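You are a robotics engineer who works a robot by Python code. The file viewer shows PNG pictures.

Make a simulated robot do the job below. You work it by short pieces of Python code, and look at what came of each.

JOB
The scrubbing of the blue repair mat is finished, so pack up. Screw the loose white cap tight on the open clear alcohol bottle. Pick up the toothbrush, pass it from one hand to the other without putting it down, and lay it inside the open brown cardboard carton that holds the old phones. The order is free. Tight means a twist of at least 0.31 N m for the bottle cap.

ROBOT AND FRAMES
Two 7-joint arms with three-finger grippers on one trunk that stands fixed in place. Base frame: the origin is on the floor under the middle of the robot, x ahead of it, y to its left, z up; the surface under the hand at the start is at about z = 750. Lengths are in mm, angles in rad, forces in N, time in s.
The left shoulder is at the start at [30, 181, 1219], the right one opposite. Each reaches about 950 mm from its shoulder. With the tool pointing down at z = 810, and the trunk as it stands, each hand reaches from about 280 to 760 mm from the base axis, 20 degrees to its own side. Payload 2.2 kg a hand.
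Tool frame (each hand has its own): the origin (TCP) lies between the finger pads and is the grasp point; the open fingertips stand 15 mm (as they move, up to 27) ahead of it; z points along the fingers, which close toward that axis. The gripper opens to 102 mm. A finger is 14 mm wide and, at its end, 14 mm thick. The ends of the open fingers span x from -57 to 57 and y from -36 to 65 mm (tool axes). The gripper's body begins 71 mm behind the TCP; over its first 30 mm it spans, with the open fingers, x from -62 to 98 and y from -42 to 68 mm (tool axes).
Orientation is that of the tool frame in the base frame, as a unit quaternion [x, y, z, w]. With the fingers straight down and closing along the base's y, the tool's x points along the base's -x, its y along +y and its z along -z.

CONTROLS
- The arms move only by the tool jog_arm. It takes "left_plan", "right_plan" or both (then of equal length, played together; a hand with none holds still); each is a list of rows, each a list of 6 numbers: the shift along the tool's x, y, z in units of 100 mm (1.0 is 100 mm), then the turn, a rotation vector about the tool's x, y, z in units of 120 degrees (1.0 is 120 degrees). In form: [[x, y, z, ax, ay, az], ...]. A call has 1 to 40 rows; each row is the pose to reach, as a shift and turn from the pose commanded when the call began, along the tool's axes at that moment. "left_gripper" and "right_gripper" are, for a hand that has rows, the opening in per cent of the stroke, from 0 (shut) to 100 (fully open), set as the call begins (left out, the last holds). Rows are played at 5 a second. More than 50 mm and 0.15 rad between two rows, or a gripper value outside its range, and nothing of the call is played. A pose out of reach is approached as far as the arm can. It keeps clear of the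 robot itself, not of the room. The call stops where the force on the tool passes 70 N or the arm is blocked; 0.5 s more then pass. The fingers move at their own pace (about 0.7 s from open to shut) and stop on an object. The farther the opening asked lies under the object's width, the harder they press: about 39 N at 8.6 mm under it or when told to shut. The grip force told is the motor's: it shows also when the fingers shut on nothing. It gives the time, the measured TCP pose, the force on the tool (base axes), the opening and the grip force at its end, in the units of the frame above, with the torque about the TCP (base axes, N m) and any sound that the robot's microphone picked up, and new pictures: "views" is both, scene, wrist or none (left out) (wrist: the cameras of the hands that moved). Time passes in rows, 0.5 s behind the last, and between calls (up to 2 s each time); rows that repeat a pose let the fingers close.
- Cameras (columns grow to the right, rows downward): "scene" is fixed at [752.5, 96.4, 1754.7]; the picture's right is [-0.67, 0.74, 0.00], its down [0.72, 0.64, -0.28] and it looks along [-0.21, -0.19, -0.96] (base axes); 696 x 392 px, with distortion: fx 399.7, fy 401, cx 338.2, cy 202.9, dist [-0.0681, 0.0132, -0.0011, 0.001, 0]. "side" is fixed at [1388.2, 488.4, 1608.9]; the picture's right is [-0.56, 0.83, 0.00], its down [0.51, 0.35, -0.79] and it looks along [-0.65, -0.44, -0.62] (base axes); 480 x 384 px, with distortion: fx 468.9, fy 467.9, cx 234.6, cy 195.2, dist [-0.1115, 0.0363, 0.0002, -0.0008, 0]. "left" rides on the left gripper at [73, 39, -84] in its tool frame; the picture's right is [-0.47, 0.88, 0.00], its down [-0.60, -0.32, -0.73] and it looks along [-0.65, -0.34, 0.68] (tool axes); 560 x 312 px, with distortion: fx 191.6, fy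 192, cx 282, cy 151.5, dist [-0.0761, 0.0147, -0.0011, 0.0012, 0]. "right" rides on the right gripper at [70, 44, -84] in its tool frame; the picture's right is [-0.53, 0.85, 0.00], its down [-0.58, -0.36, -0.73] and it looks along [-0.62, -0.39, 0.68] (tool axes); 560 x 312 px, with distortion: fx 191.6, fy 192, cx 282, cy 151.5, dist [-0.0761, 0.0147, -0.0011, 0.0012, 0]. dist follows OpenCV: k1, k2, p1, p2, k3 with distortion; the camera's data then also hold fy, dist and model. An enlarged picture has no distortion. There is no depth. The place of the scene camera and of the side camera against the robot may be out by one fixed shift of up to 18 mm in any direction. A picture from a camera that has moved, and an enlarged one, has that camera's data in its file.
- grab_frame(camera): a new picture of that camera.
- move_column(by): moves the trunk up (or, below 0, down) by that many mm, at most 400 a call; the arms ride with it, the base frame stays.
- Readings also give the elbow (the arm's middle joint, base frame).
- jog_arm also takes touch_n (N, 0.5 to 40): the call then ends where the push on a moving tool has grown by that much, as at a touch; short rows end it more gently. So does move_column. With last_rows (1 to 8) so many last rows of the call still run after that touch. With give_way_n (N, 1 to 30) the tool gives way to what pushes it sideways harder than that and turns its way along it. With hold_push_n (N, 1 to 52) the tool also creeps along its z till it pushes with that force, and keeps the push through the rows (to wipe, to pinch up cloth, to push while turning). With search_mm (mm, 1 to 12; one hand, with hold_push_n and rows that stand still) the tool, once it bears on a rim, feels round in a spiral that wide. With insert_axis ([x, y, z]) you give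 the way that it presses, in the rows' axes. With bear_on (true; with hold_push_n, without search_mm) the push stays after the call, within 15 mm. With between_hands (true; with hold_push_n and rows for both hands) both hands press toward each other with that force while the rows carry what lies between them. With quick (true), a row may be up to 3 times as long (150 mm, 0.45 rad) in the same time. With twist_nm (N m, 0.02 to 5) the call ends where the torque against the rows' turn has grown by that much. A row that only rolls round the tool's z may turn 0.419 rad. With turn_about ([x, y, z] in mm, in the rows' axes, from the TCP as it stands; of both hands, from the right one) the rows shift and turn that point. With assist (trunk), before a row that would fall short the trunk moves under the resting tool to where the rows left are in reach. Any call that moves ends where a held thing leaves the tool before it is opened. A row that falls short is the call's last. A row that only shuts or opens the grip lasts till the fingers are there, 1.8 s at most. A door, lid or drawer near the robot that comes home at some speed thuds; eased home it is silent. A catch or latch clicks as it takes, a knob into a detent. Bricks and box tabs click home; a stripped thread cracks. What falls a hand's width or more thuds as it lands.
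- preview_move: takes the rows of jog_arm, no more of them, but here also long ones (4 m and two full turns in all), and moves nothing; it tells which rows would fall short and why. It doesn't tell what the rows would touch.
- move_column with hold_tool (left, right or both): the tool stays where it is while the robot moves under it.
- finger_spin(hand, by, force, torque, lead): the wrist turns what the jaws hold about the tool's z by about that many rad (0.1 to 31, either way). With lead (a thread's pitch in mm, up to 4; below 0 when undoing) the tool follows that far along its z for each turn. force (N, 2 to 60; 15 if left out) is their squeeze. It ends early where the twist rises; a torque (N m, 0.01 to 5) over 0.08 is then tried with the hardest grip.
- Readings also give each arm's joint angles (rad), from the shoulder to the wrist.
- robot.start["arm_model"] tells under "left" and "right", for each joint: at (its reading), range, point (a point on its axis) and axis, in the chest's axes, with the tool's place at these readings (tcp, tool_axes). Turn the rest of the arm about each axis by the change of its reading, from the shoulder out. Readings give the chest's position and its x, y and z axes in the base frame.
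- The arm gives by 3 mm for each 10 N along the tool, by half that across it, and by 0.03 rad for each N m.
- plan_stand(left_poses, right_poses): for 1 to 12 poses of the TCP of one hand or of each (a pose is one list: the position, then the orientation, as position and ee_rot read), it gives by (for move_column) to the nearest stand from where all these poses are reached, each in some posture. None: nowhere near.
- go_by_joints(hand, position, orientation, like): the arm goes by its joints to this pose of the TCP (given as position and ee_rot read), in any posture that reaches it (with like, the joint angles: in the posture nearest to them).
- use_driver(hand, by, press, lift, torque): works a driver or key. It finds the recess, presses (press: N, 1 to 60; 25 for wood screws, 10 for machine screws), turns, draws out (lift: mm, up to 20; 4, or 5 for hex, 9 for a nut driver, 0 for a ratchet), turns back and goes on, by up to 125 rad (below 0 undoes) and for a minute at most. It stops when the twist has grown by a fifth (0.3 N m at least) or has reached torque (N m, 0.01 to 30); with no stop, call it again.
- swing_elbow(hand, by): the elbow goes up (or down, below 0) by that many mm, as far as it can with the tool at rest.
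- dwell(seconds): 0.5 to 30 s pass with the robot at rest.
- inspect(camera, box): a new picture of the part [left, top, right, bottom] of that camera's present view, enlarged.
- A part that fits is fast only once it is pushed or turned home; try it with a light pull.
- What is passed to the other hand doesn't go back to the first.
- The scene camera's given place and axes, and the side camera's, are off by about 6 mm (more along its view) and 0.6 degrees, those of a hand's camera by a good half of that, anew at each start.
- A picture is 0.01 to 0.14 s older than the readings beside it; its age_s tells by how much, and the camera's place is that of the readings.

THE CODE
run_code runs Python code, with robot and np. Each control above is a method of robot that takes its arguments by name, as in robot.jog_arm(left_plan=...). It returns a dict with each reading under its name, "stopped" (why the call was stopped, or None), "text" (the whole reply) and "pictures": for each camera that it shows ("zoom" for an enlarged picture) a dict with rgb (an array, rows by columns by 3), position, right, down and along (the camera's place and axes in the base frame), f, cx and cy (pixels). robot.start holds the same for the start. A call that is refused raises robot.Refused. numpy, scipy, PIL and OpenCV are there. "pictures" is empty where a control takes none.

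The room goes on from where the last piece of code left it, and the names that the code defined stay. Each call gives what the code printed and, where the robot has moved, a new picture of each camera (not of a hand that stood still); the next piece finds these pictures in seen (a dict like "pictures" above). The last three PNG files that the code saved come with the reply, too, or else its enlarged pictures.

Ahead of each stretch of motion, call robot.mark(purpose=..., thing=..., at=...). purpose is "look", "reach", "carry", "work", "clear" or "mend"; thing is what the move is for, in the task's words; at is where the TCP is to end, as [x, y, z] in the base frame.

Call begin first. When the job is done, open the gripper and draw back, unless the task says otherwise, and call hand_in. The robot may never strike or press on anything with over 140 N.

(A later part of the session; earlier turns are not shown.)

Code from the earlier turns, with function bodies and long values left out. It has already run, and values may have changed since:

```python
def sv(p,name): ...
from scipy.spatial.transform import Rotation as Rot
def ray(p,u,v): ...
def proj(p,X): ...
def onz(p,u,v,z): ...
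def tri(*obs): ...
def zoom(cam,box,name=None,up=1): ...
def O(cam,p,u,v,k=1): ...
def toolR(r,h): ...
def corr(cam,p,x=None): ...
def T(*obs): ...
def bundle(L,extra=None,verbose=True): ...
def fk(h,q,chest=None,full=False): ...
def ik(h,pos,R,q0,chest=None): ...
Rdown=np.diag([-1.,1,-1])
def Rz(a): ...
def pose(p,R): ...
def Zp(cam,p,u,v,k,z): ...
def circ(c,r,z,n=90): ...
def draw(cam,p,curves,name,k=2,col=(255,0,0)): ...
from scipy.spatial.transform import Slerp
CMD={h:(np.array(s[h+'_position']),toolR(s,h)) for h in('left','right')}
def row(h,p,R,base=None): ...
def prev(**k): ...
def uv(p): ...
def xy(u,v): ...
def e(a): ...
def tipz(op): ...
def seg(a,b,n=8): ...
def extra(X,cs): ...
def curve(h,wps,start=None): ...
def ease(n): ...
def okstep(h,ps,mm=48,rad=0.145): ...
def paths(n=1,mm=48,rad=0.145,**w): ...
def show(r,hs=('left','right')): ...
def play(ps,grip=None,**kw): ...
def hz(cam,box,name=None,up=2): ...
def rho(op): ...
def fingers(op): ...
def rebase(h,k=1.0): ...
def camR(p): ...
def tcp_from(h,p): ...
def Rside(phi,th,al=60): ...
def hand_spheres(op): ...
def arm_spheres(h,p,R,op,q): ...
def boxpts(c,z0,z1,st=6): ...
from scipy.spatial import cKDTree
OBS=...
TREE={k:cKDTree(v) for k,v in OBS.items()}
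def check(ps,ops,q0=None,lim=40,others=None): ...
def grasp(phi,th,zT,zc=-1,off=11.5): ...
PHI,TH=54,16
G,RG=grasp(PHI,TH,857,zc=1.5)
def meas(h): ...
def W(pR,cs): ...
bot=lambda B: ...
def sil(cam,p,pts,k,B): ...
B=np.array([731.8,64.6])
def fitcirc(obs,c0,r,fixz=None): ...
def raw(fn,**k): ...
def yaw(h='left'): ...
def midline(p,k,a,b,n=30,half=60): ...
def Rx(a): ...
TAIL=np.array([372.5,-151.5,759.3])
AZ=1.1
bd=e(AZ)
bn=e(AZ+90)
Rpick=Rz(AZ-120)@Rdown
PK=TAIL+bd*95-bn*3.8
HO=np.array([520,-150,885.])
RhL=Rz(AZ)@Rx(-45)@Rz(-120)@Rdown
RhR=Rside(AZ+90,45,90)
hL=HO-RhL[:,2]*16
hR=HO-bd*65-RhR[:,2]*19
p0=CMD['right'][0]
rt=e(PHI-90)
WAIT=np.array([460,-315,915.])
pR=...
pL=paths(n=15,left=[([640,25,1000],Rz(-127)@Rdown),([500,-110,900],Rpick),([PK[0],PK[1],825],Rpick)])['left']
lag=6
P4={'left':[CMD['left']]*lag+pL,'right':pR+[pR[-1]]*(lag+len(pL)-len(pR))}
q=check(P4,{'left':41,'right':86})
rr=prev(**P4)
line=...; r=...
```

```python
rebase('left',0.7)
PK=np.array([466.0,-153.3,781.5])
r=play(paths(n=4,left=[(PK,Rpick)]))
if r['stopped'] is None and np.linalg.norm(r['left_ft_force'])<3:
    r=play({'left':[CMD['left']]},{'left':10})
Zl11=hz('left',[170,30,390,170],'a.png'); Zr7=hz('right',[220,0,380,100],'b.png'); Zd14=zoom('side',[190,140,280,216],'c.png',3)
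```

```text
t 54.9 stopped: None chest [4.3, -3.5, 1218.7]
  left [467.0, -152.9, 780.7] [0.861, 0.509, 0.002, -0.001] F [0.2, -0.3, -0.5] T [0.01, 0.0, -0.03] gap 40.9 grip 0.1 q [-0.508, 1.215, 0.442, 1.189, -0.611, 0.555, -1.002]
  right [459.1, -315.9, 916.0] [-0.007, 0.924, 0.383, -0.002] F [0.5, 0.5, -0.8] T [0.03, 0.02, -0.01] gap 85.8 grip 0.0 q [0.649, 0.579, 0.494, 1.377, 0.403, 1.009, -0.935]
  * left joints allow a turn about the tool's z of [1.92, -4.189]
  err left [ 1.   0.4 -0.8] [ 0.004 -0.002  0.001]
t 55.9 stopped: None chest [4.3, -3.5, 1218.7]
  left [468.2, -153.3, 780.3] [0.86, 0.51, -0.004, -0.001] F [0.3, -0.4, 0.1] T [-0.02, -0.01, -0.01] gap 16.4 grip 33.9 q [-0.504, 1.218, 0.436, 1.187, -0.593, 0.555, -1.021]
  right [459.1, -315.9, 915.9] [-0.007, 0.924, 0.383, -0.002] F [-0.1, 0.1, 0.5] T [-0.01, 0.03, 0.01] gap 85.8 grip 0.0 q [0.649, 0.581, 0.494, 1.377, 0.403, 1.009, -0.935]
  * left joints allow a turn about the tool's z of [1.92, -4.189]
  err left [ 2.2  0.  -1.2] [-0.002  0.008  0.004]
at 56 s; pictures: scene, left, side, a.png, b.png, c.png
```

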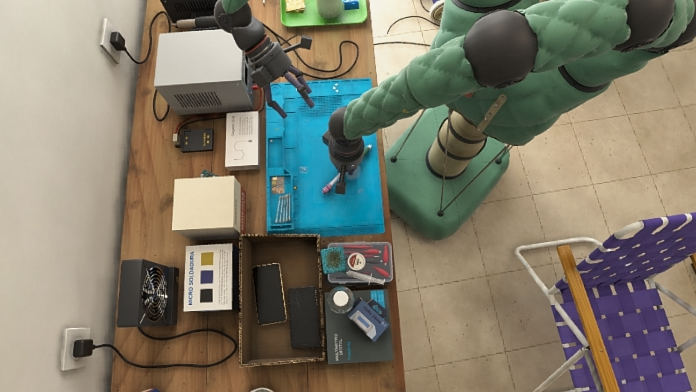

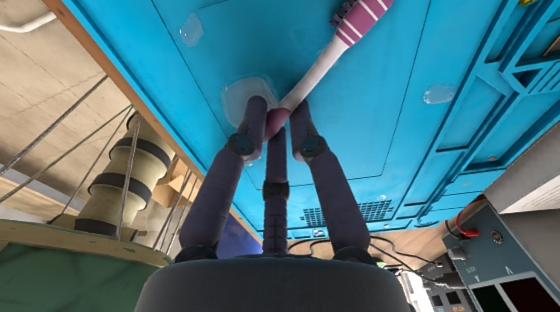

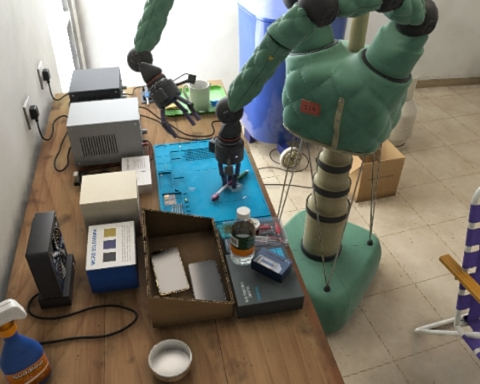

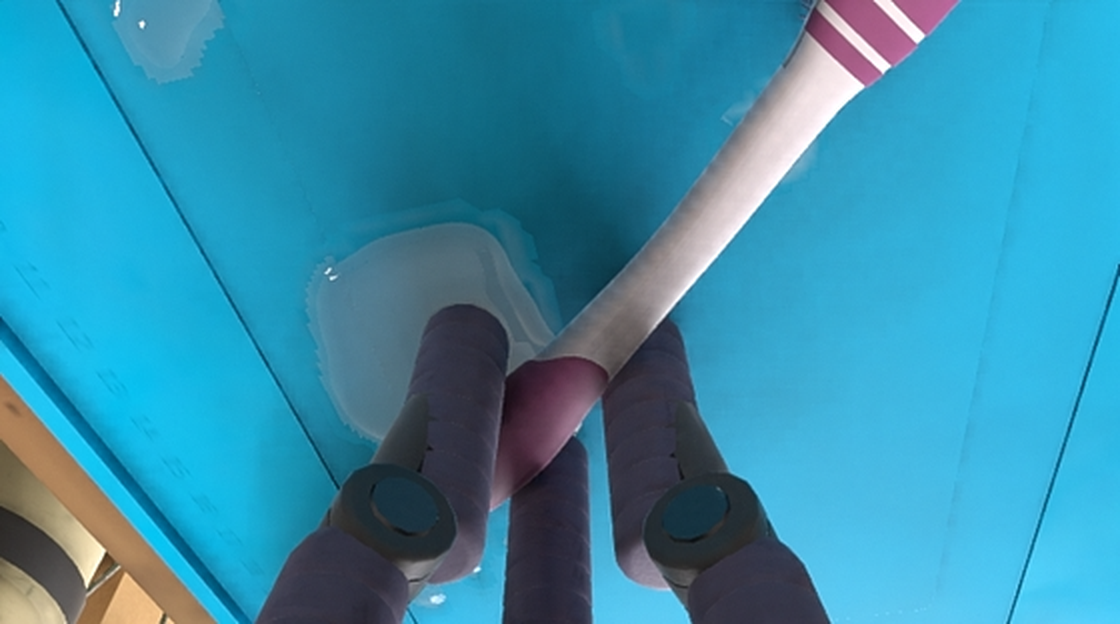

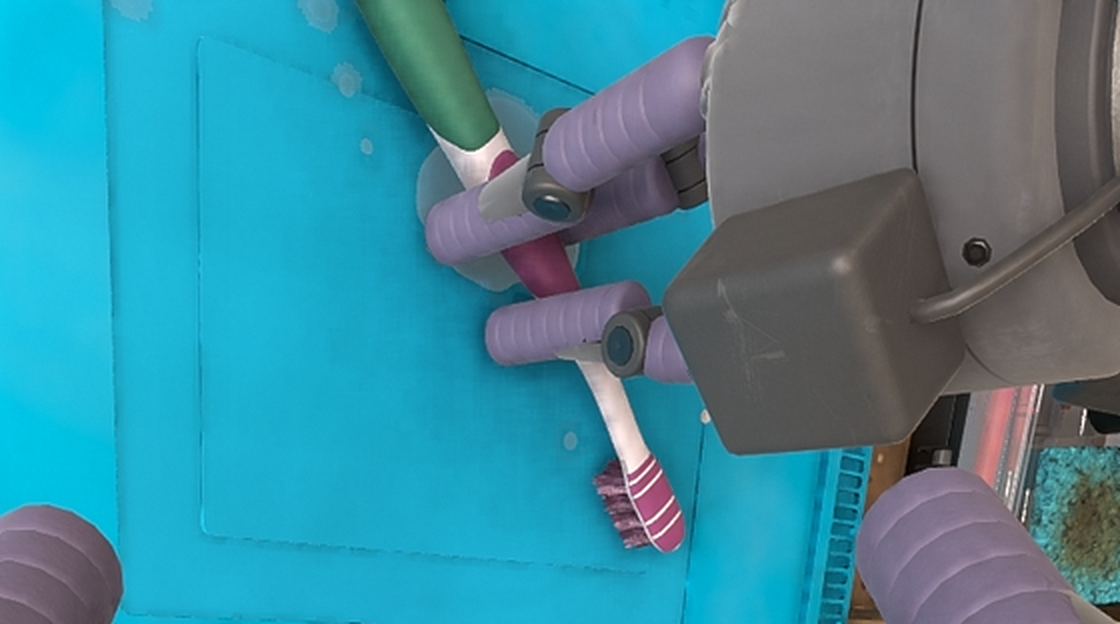

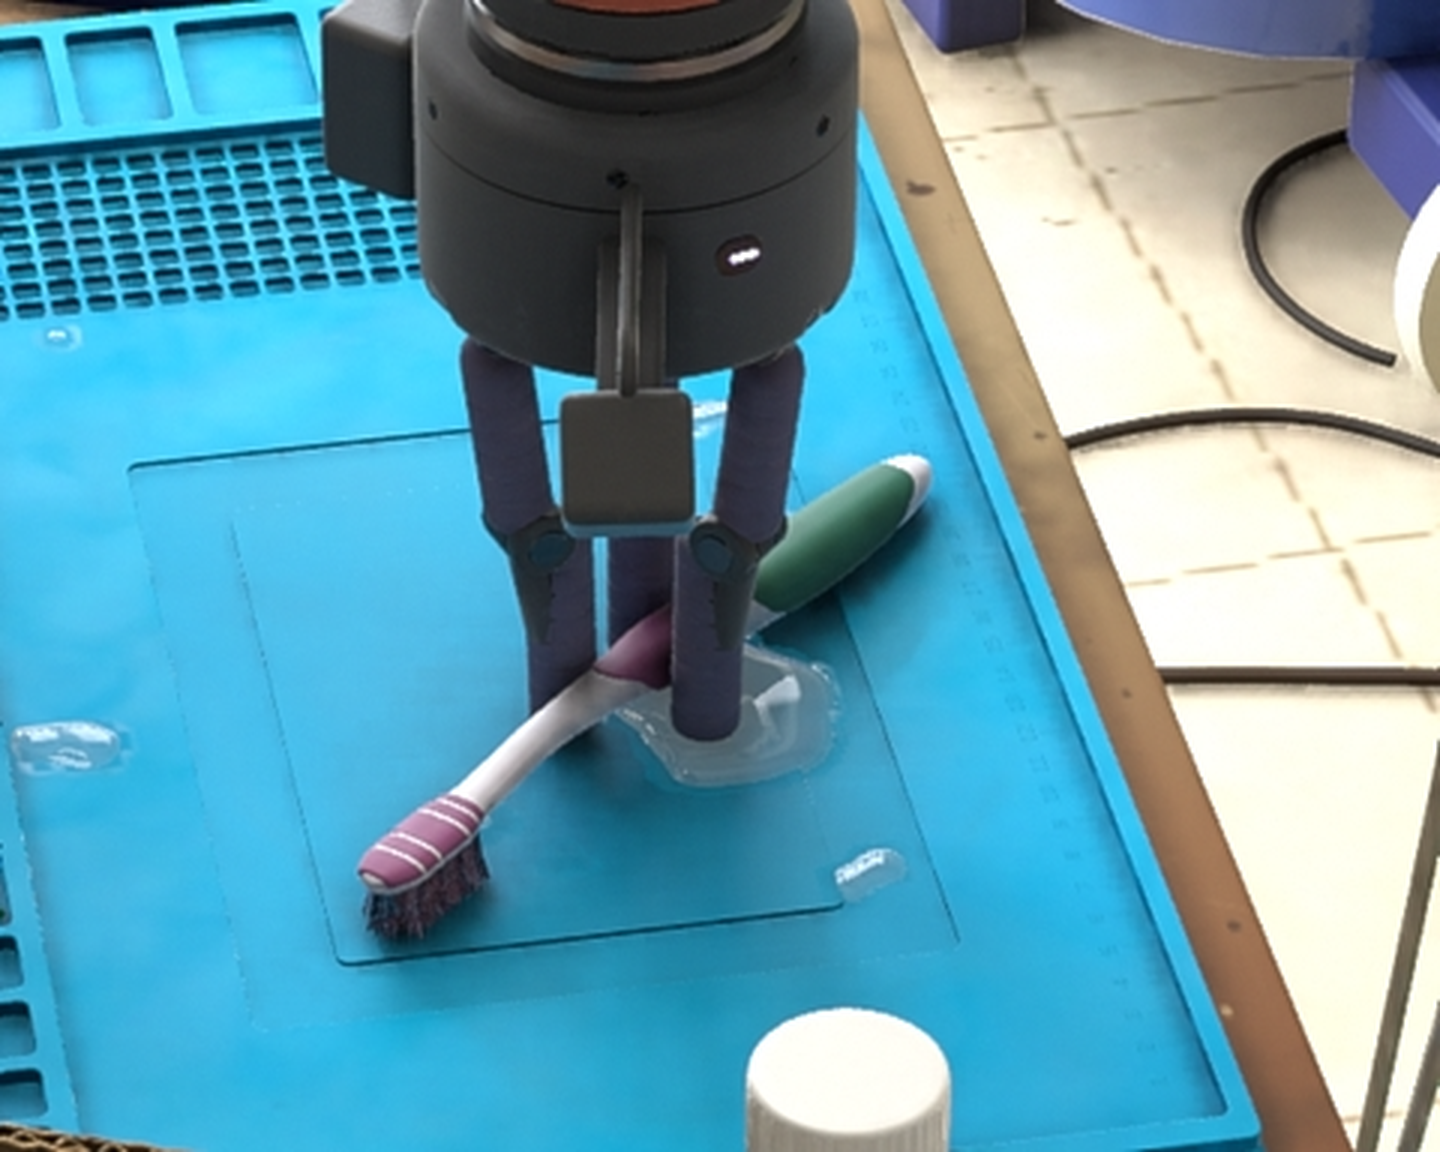

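```python
t_=Zp('side',Zd14,924,463,3,759.5); h_=Zp('side',Zd14,371,884,3,767); print(t_,h_)
az2=np.degrees(np.arctan2(*(h_-t_)[[1,0]])); print(az2)
line2=(line-line[0])@Rz(az2-AZ).T+t_
pl,Rl=meas('left'); BRL=(line2-pl)@Rl; FBL=Rl.T@Rz(az2)   # brush points and frame (x along, z its back) in left tool axes
def brush_at(pR,sv): 
    P=pR[0]+BRL@pR[1].T; S=np.linspace(0,185.8,len(P)); return np.array([np.interp(sv,S,P[:,i]) for i in range(3)])
def right_grasp(pR,sv=31,depth=18,off=4.3):
    F=pR[1]@FBL; R=np.stack([-F[:,0],F[:,2],F[:,1]],1); return brush_at(pR,sv)-R[:,2]*depth-R[:,1]*off,R
RhL=Rz(AZ)@Rx(-45)@Rz(-120)@Rdown; hL=np.array([505,-165,880.])
gR,RgR=right_grasp((hL,RhL),off=6); print(gR,np.linalg.det(RgR),Rot.from_matrix(RgR@RhR.T).as_rotvec())
preR=gR-RgR[:,2]*42
rebase('left',0.5); p0=CMD['left'][0]
P5=paths(n=12,left=[(p0+[3,-1,35],Rz(AZ)@Rx(-5)@Rz(-120)@Rdown),(hL,RhL)],right=[(preR,RgR)])
q=check(P5,{'left':16,'right':38}); rr=prev(**P5)
if 'every row' in rr['text']:
    robot.mark(purpose='carry',thing='toothbrush',at=[float(x) for x in hL])
    r=play(P5,{'right':38},views='wrist')
    Zl12=hz('left',[130,30,430,230]); Zr8=hz('right',[170,10,410,170]); Zs9=zoom('scene',[275,110,375,200])
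    cv=W(meas('left'),[BRL])+W(meas('right'),fingers(r['right_finger_gap']))
    draw('left',Zl12,cv,'a.png'); draw('right',Zr8,cv,'b.png'); draw('scene',Zs9,cv,'c.png')
```

```text
[ 374.158 -145.311  759.5  ] [ 558.97  -151.003  767.   ]
-1.7639388513691627
[ 441.906 -192.635  866.702] 0.9999999999999997 [ 0.003 -0.044 -0.033]
{('left', 'mat'): (8.0, 0, 'finger'), 'LR': (25.9, 11, 'finger', 'finger')}
 q {'left': array([-0.237,  0.791,  0.868,  1.093,  1.038,  0.492, -2.795]), 'right': array([ 0.553,  0.499,  0.635,  1.531,  0.581,  0.771, -1.046])}
every row is in reach
t 58.9 stopped: None chest [4.6, -2.8, 1219.2]
  left [505.4, -166.9, 880.0] [0.797, 0.468, -0.188, 0.331] F [0.4, -0.4, -0.2] T [-0.02, 0.02, 0.02] gap 16.3 grip 33.6 q [-0.239, 0.867, 0.691, 1.237, 1.108, 0.469, -2.88]
  right [437.5, -222.2, 895.9] [-0.002, 0.923, 0.384, 0.024] F [0.0, 0.7, 0.3] T [0.01, 0.03, -0.01] gap 36.8 grip 0.1 q [0.552, 0.49, 0.642, 1.538, 0.588, 0.763, -1.056]
  * left joints allow a turn about the tool's z of [0.524, -6.109]
  * right joints allow a turn about the tool's z of [4.014, -1.92]
  err left [ 0.4 -1.9  0. ] [ 0.004  0.    -0.005]
  err right [-2.705  0.206 -0.379] [ 0.    -0.002 -0.001]
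at 59 s; pictures: scene, right, left, side, a.png, b.png, c.png
```

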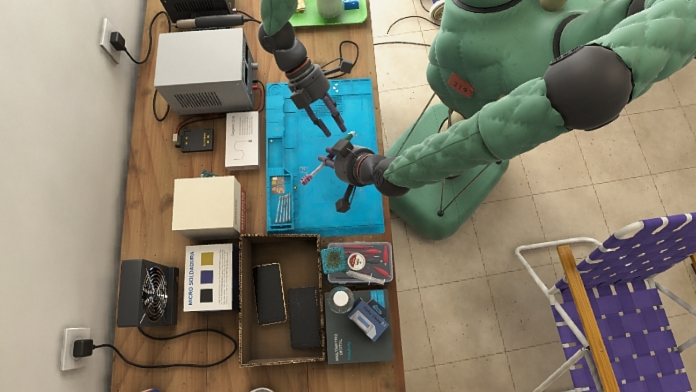

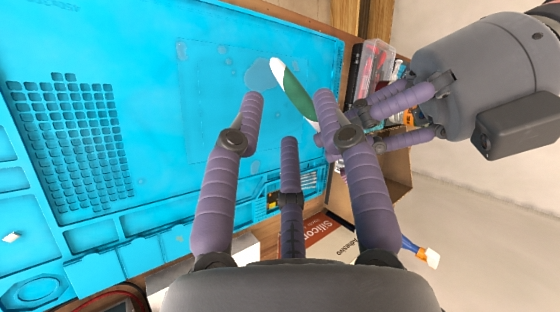

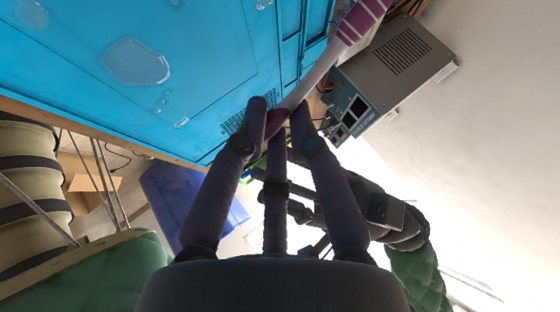

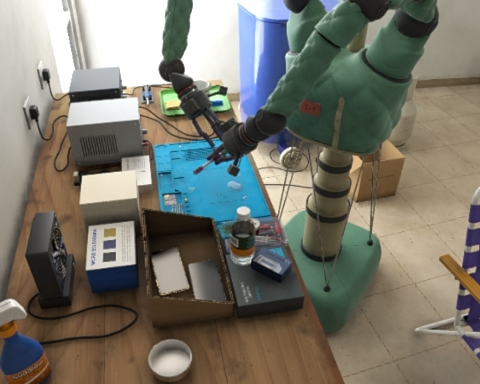

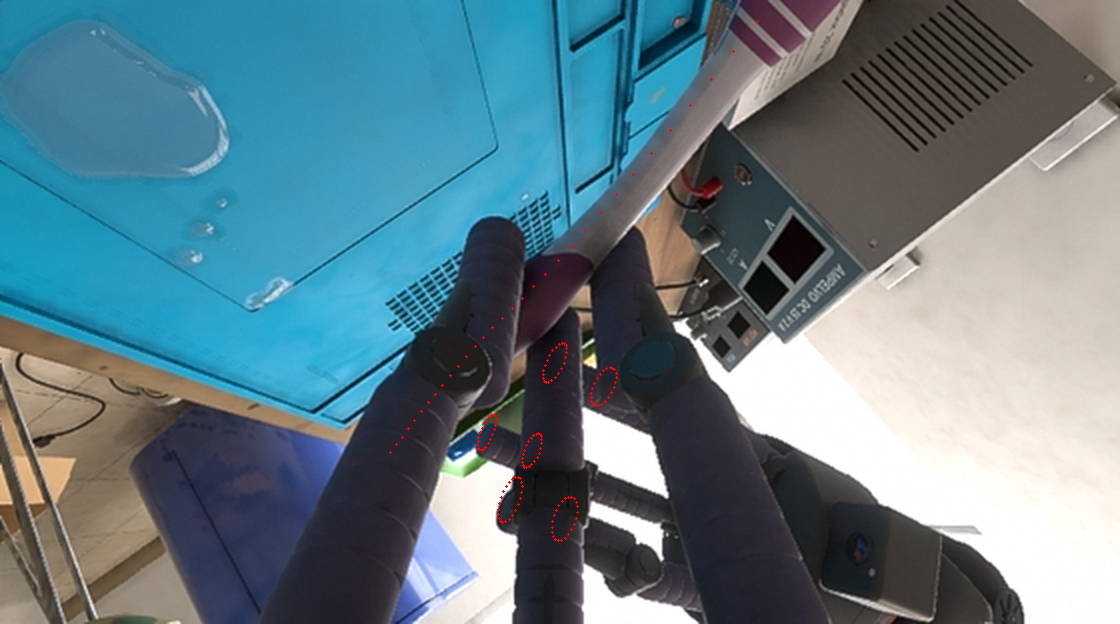

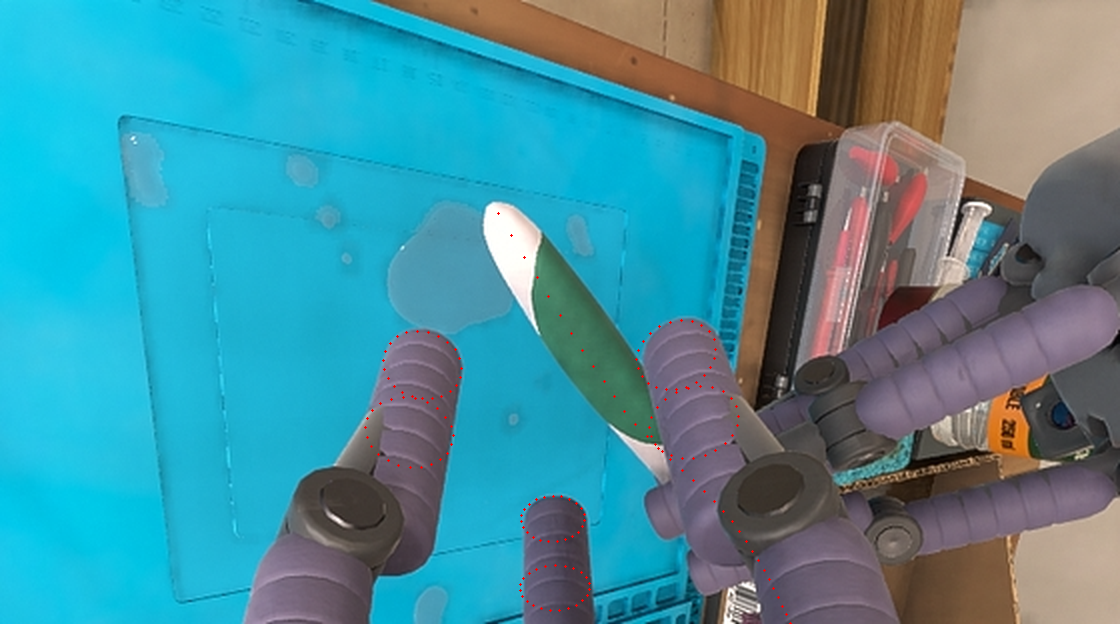

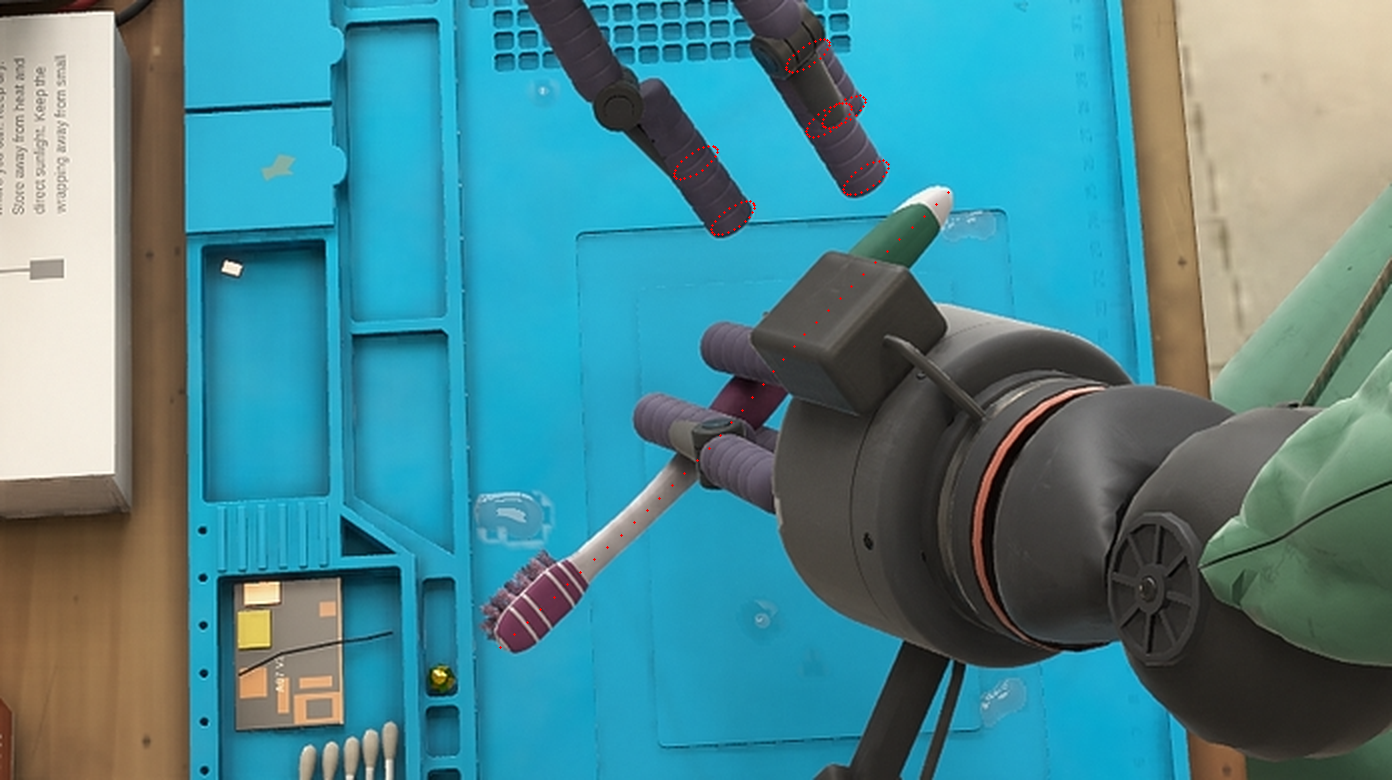

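```python
rebase('right',0.7)
gR,RgR=right_grasp(meas('left'),sv=33,depth=17.5,off=3.8); print(gR)
P6=paths(n=4,right=[(gR,RgR)]); check(P6,{'left':16,'right':37},others={'left':meas('left')})
robot.mark(purpose='reach',thing='toothbrush',at=[float(x) for x in gR])
r=play(P6)
Zr8=hz('right',[190,40,390,180]); Zs9=zoom('scene',[295,110,375,170]); Zd15=zoom('side',[185,115,265,180])
cv=W(meas('left'),[BRL])+W(meas('right'),fingers(r['right_finger_gap']))
draw('side',Zd15,cv,'a.png',3); draw('right',Zr8,cv,'b.png'); draw('scene',Zs9,cv,'c.png')
pr,Rr=meas('right'); print([Rr.T@(brush_at(meas('left'),sv)-pr) for sv in(17,33,49)])
```

```text
[ 444.156 -192.29   867.953]
{'LR': (15.4, 3, 'finger', 'finger')}
 q {'left': array([-0.241,  0.877,  0.685,  1.234,  1.102,  0.469, -2.869]), 'right': array([ 0.517,  0.563,  0.675,  1.495,  0.649,  0.709, -1.087])}
t 60.2 stopped: None chest [4.6, -2.6, 1219.2]
  left [505.1, -166.9, 880.0] [0.797, 0.468, -0.188, 0.331] F [0.8, 0.6, 0.1] T [0.04, 0.02, 0.01] gap 16.3 grip 33.8 q [-0.239, 0.867, 0.691, 1.237, 1.108, 0.469, -2.878]
  right [443.9, -191.5, 868.5] [0.001, 0.922, 0.386, 0.022] F [-0.5, -0.9, -0.2] T [0.01, -0.01, -0.01] gap 36.8 grip 0.1 q [0.511, 0.555, 0.681, 1.501, 0.654, 0.703, -1.086]
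  * right joints allow a turn about the tool's z of [4.189, -1.92]
  err right [-0.256  0.79   0.547] [ 0.001  0.004 -0.   ]
[array([16.029,  3.034, 17.305]), array([ 0.024,  2.842, 17.322]), array([-15.977,   3.347,  17.266])]
at 60 s; pictures: scene, right, side, a.png, b.png, c.png
```

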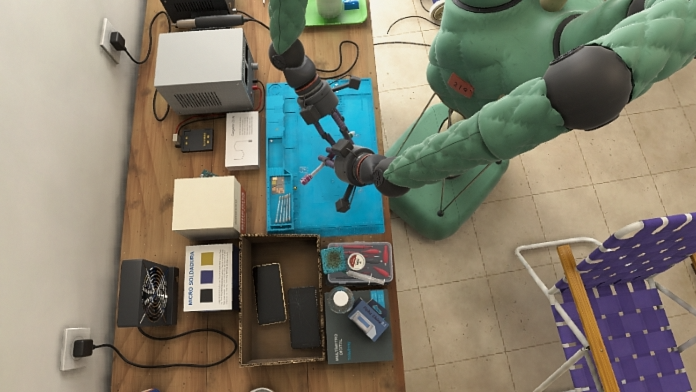

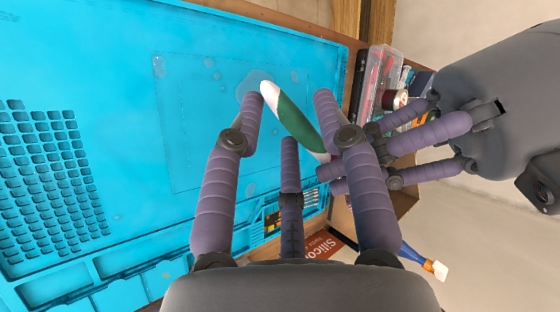

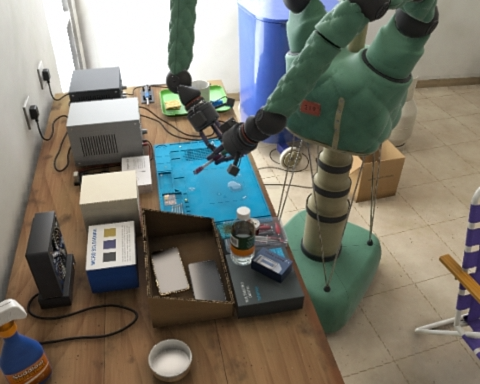

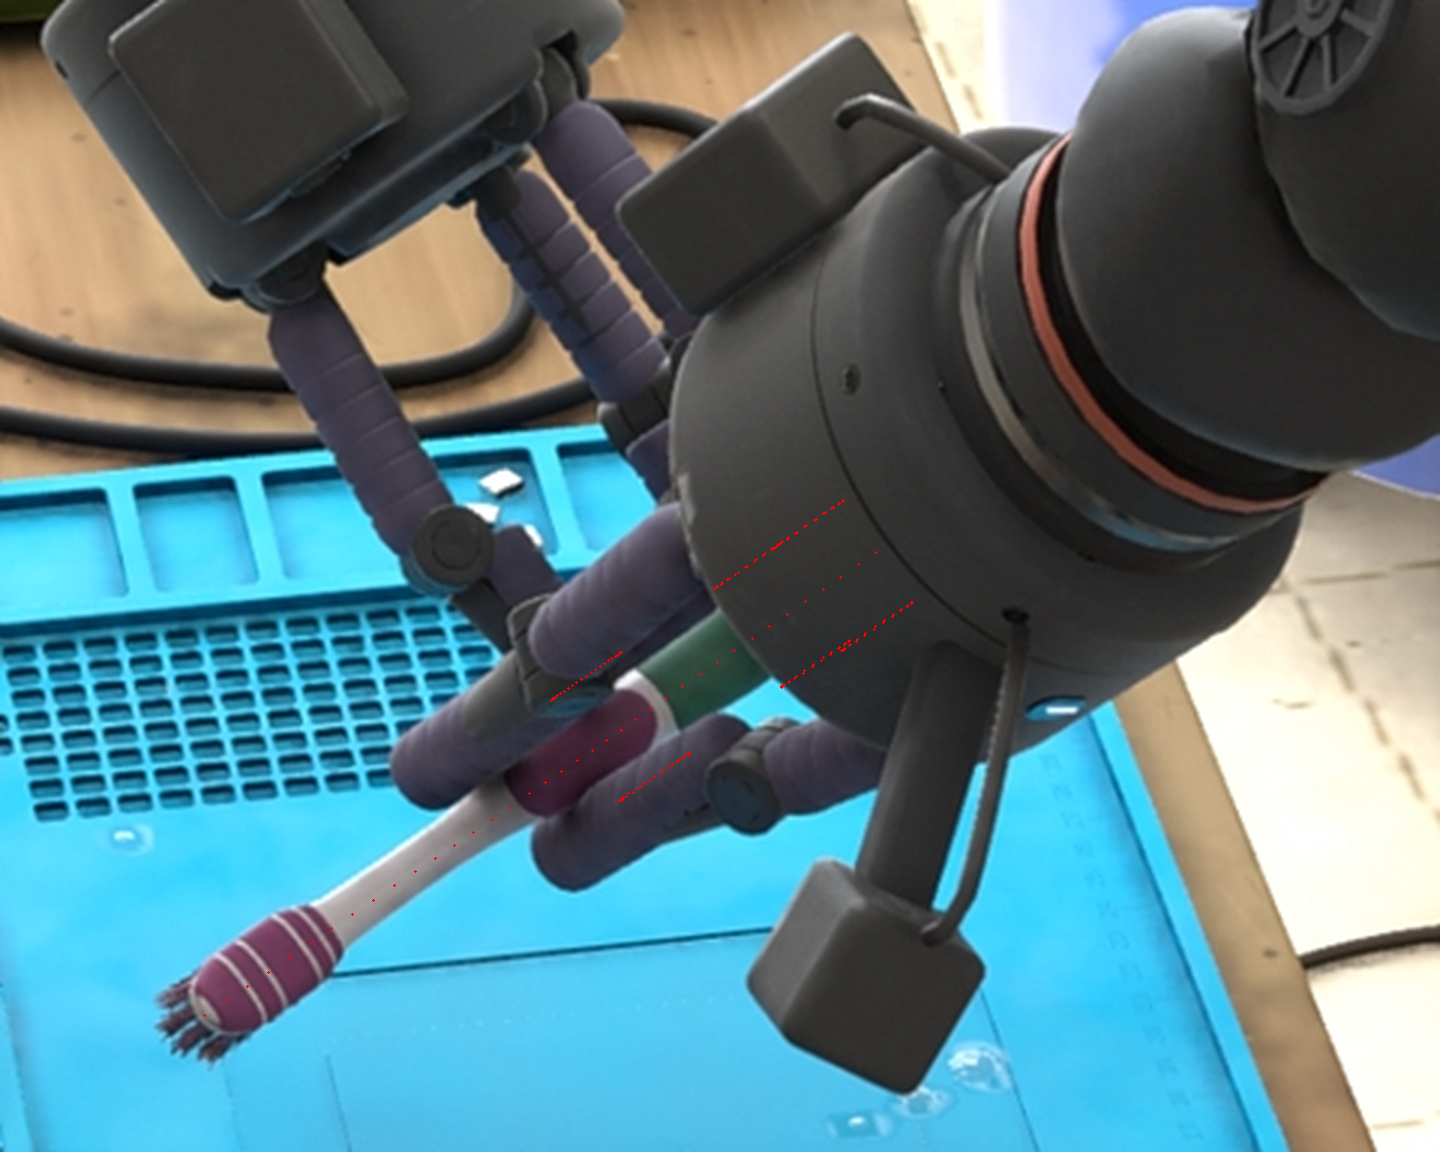

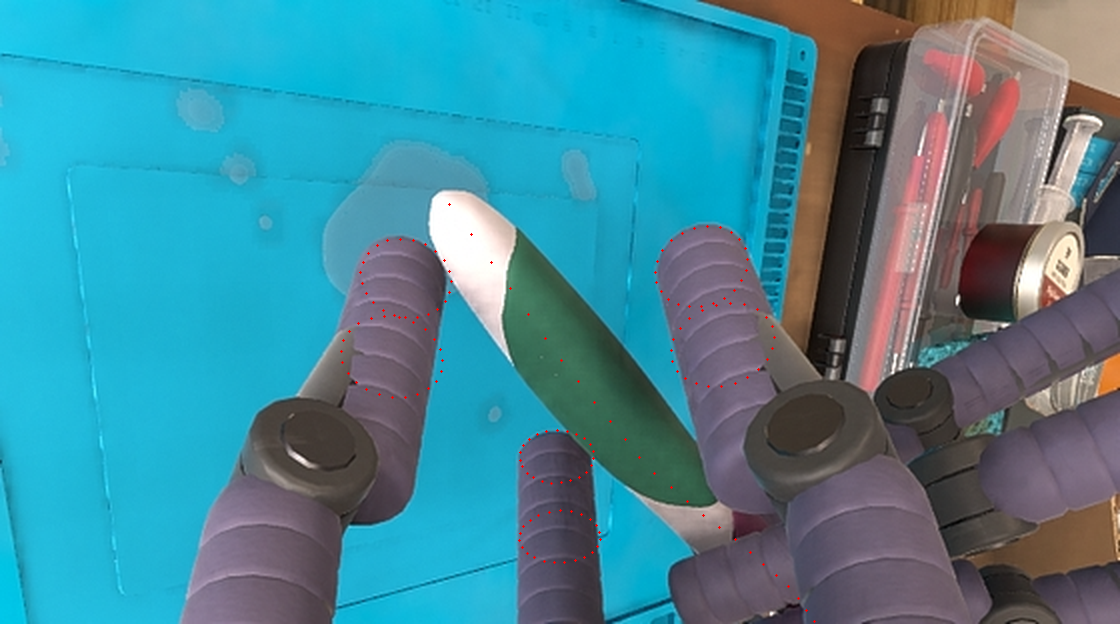

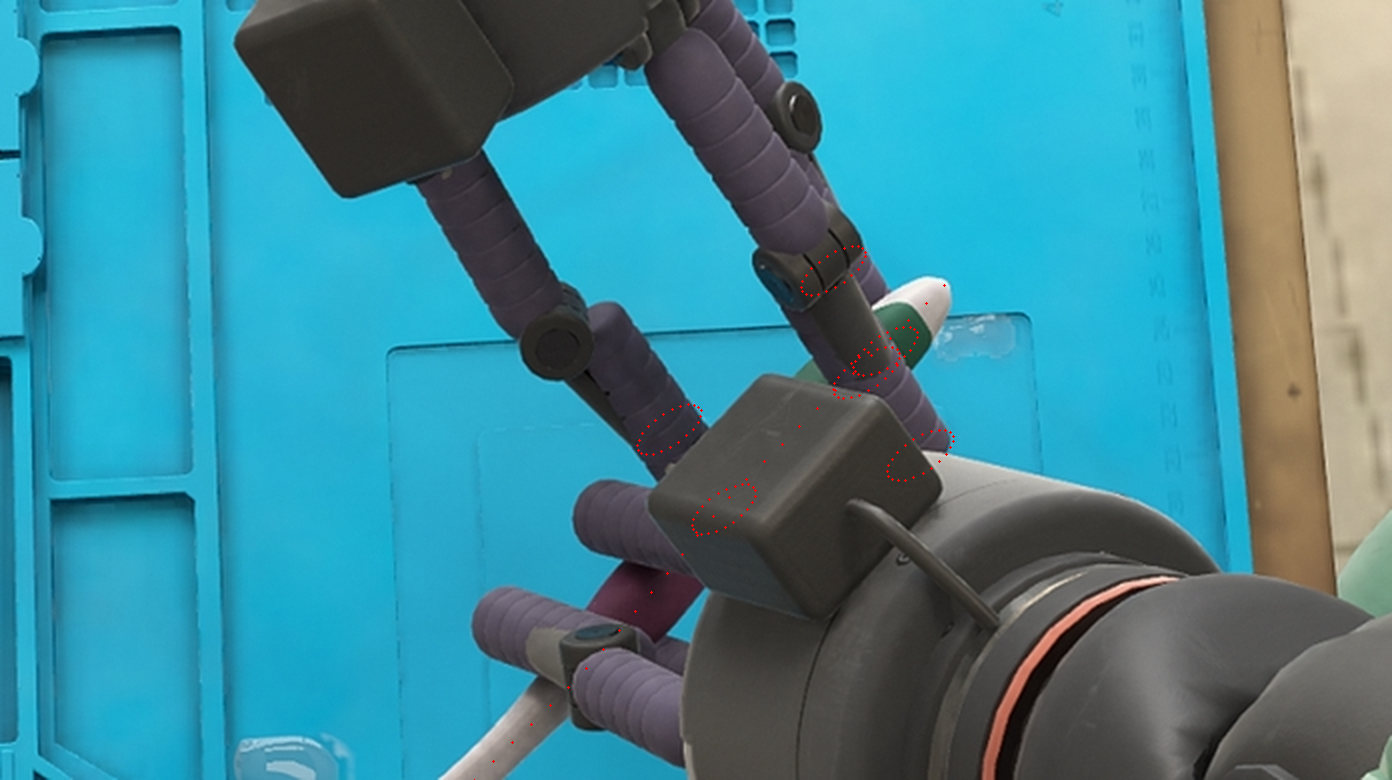

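```python
r=play({'right':[CMD['right']]},{'right':11})
Zr9=hz('right',[190,40,390,180],'b.png')
```

```text
t 60.9 stopped: None chest [4.6, -2.7, 1219.2]
  left [505.4, -167.0, 879.9] [0.798, 0.467, -0.19, 0.33] F [1.2, -0.5, -1.1] T [0.01, 0.11, -0.14] gap 16.3 grip 33.4 q [-0.239, 0.873, 0.684, 1.237, 1.098, 0.473, -2.869]
  right [444.0, -191.4, 868.8] [0.0, 0.922, 0.386, 0.023] F [-1.5, 0.8, 0.7] T [0.01, -0.16, 0.15] gap 17.6 grip 33.6 q [0.511, 0.555, 0.679, 1.499, 0.653, 0.705, -1.087]
  * right joints allow a turn about the tool's z of [4.189, -1.92]
  err right [-0.156  0.89   0.847] [0.001 0.001 0.001]
at 61 s; pictures: scene, right, side, b.png
```

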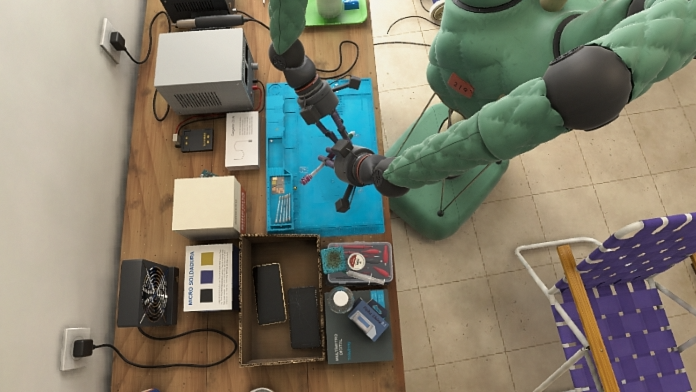

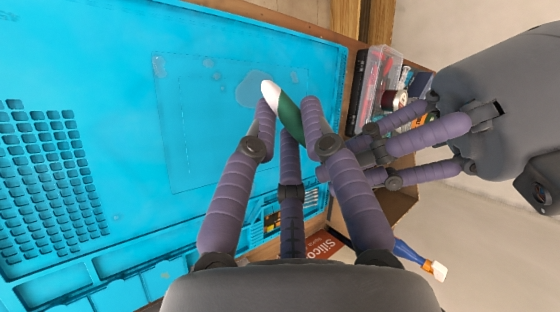

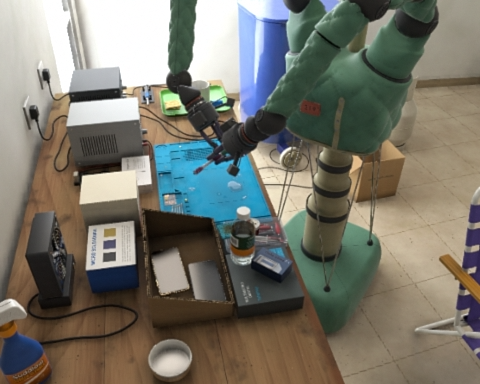

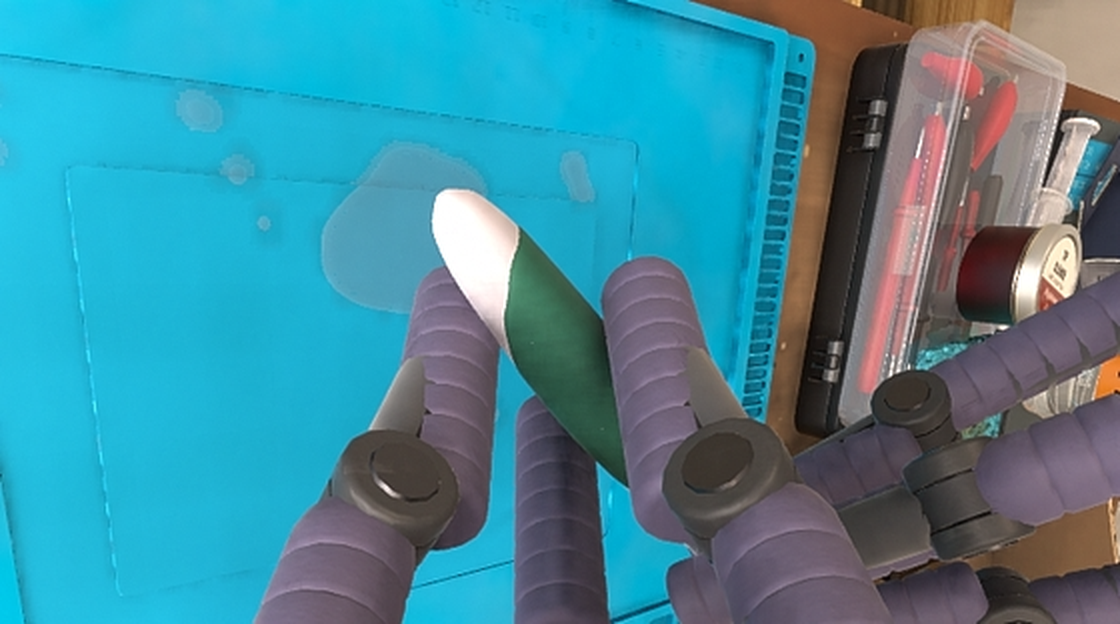

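```python
BW=W(meas('left'),[BRL])[0]; pr,Rr=meas('right'); BRR=(BW-pr)@Rr
robot.mark(purpose='clear',thing='toothbrush',at=[480,150,1000])
r=play({'left':[CMD['left']]},{'left':40})
Zr9=hz('right',[190,40,430,240]); Zs9=zoom('scene',[285,120,375,195]); Zd15=zoom('side',[180,115,260,180])
cv=W(meas('right'),[BRR])
draw('side',Zd15,cv,'a.png',3); draw('right',Zr9,cv,'b.png'); draw('scene',Zs9,cv,'c.png')
```

```text
t 61.7 stopped: None chest [4.6, -2.7, 1219.2]
  left [505.0, -166.4, 880.1] [0.796, 0.469, -0.187, 0.334] F [-0.3, 0.0, 0.0] T [0.01, -0.03, 0.0] gap 39.4 grip 0.0 q [-0.237, 0.862, 0.702, 1.236, 1.126, 0.469, -2.896]
  right [444.4, -191.8, 868.7] [0.002, 0.923, 0.385, 0.022] F [0.3, 0.4, 0.0] T [-0.04, -0.01, 0.01] gap 17.3 grip 32.8 q [0.511, 0.555, 0.679, 1.499, 0.653, 0.705, -1.084]
  * left joints allow a turn about the tool's z of [0.524, -6.109]
  err left [ 0.  -1.4  0.1] [-0.    -0.003 -0.   ]
at 62 s; pictures: scene, left, side, a.png, b.png, c.png
```

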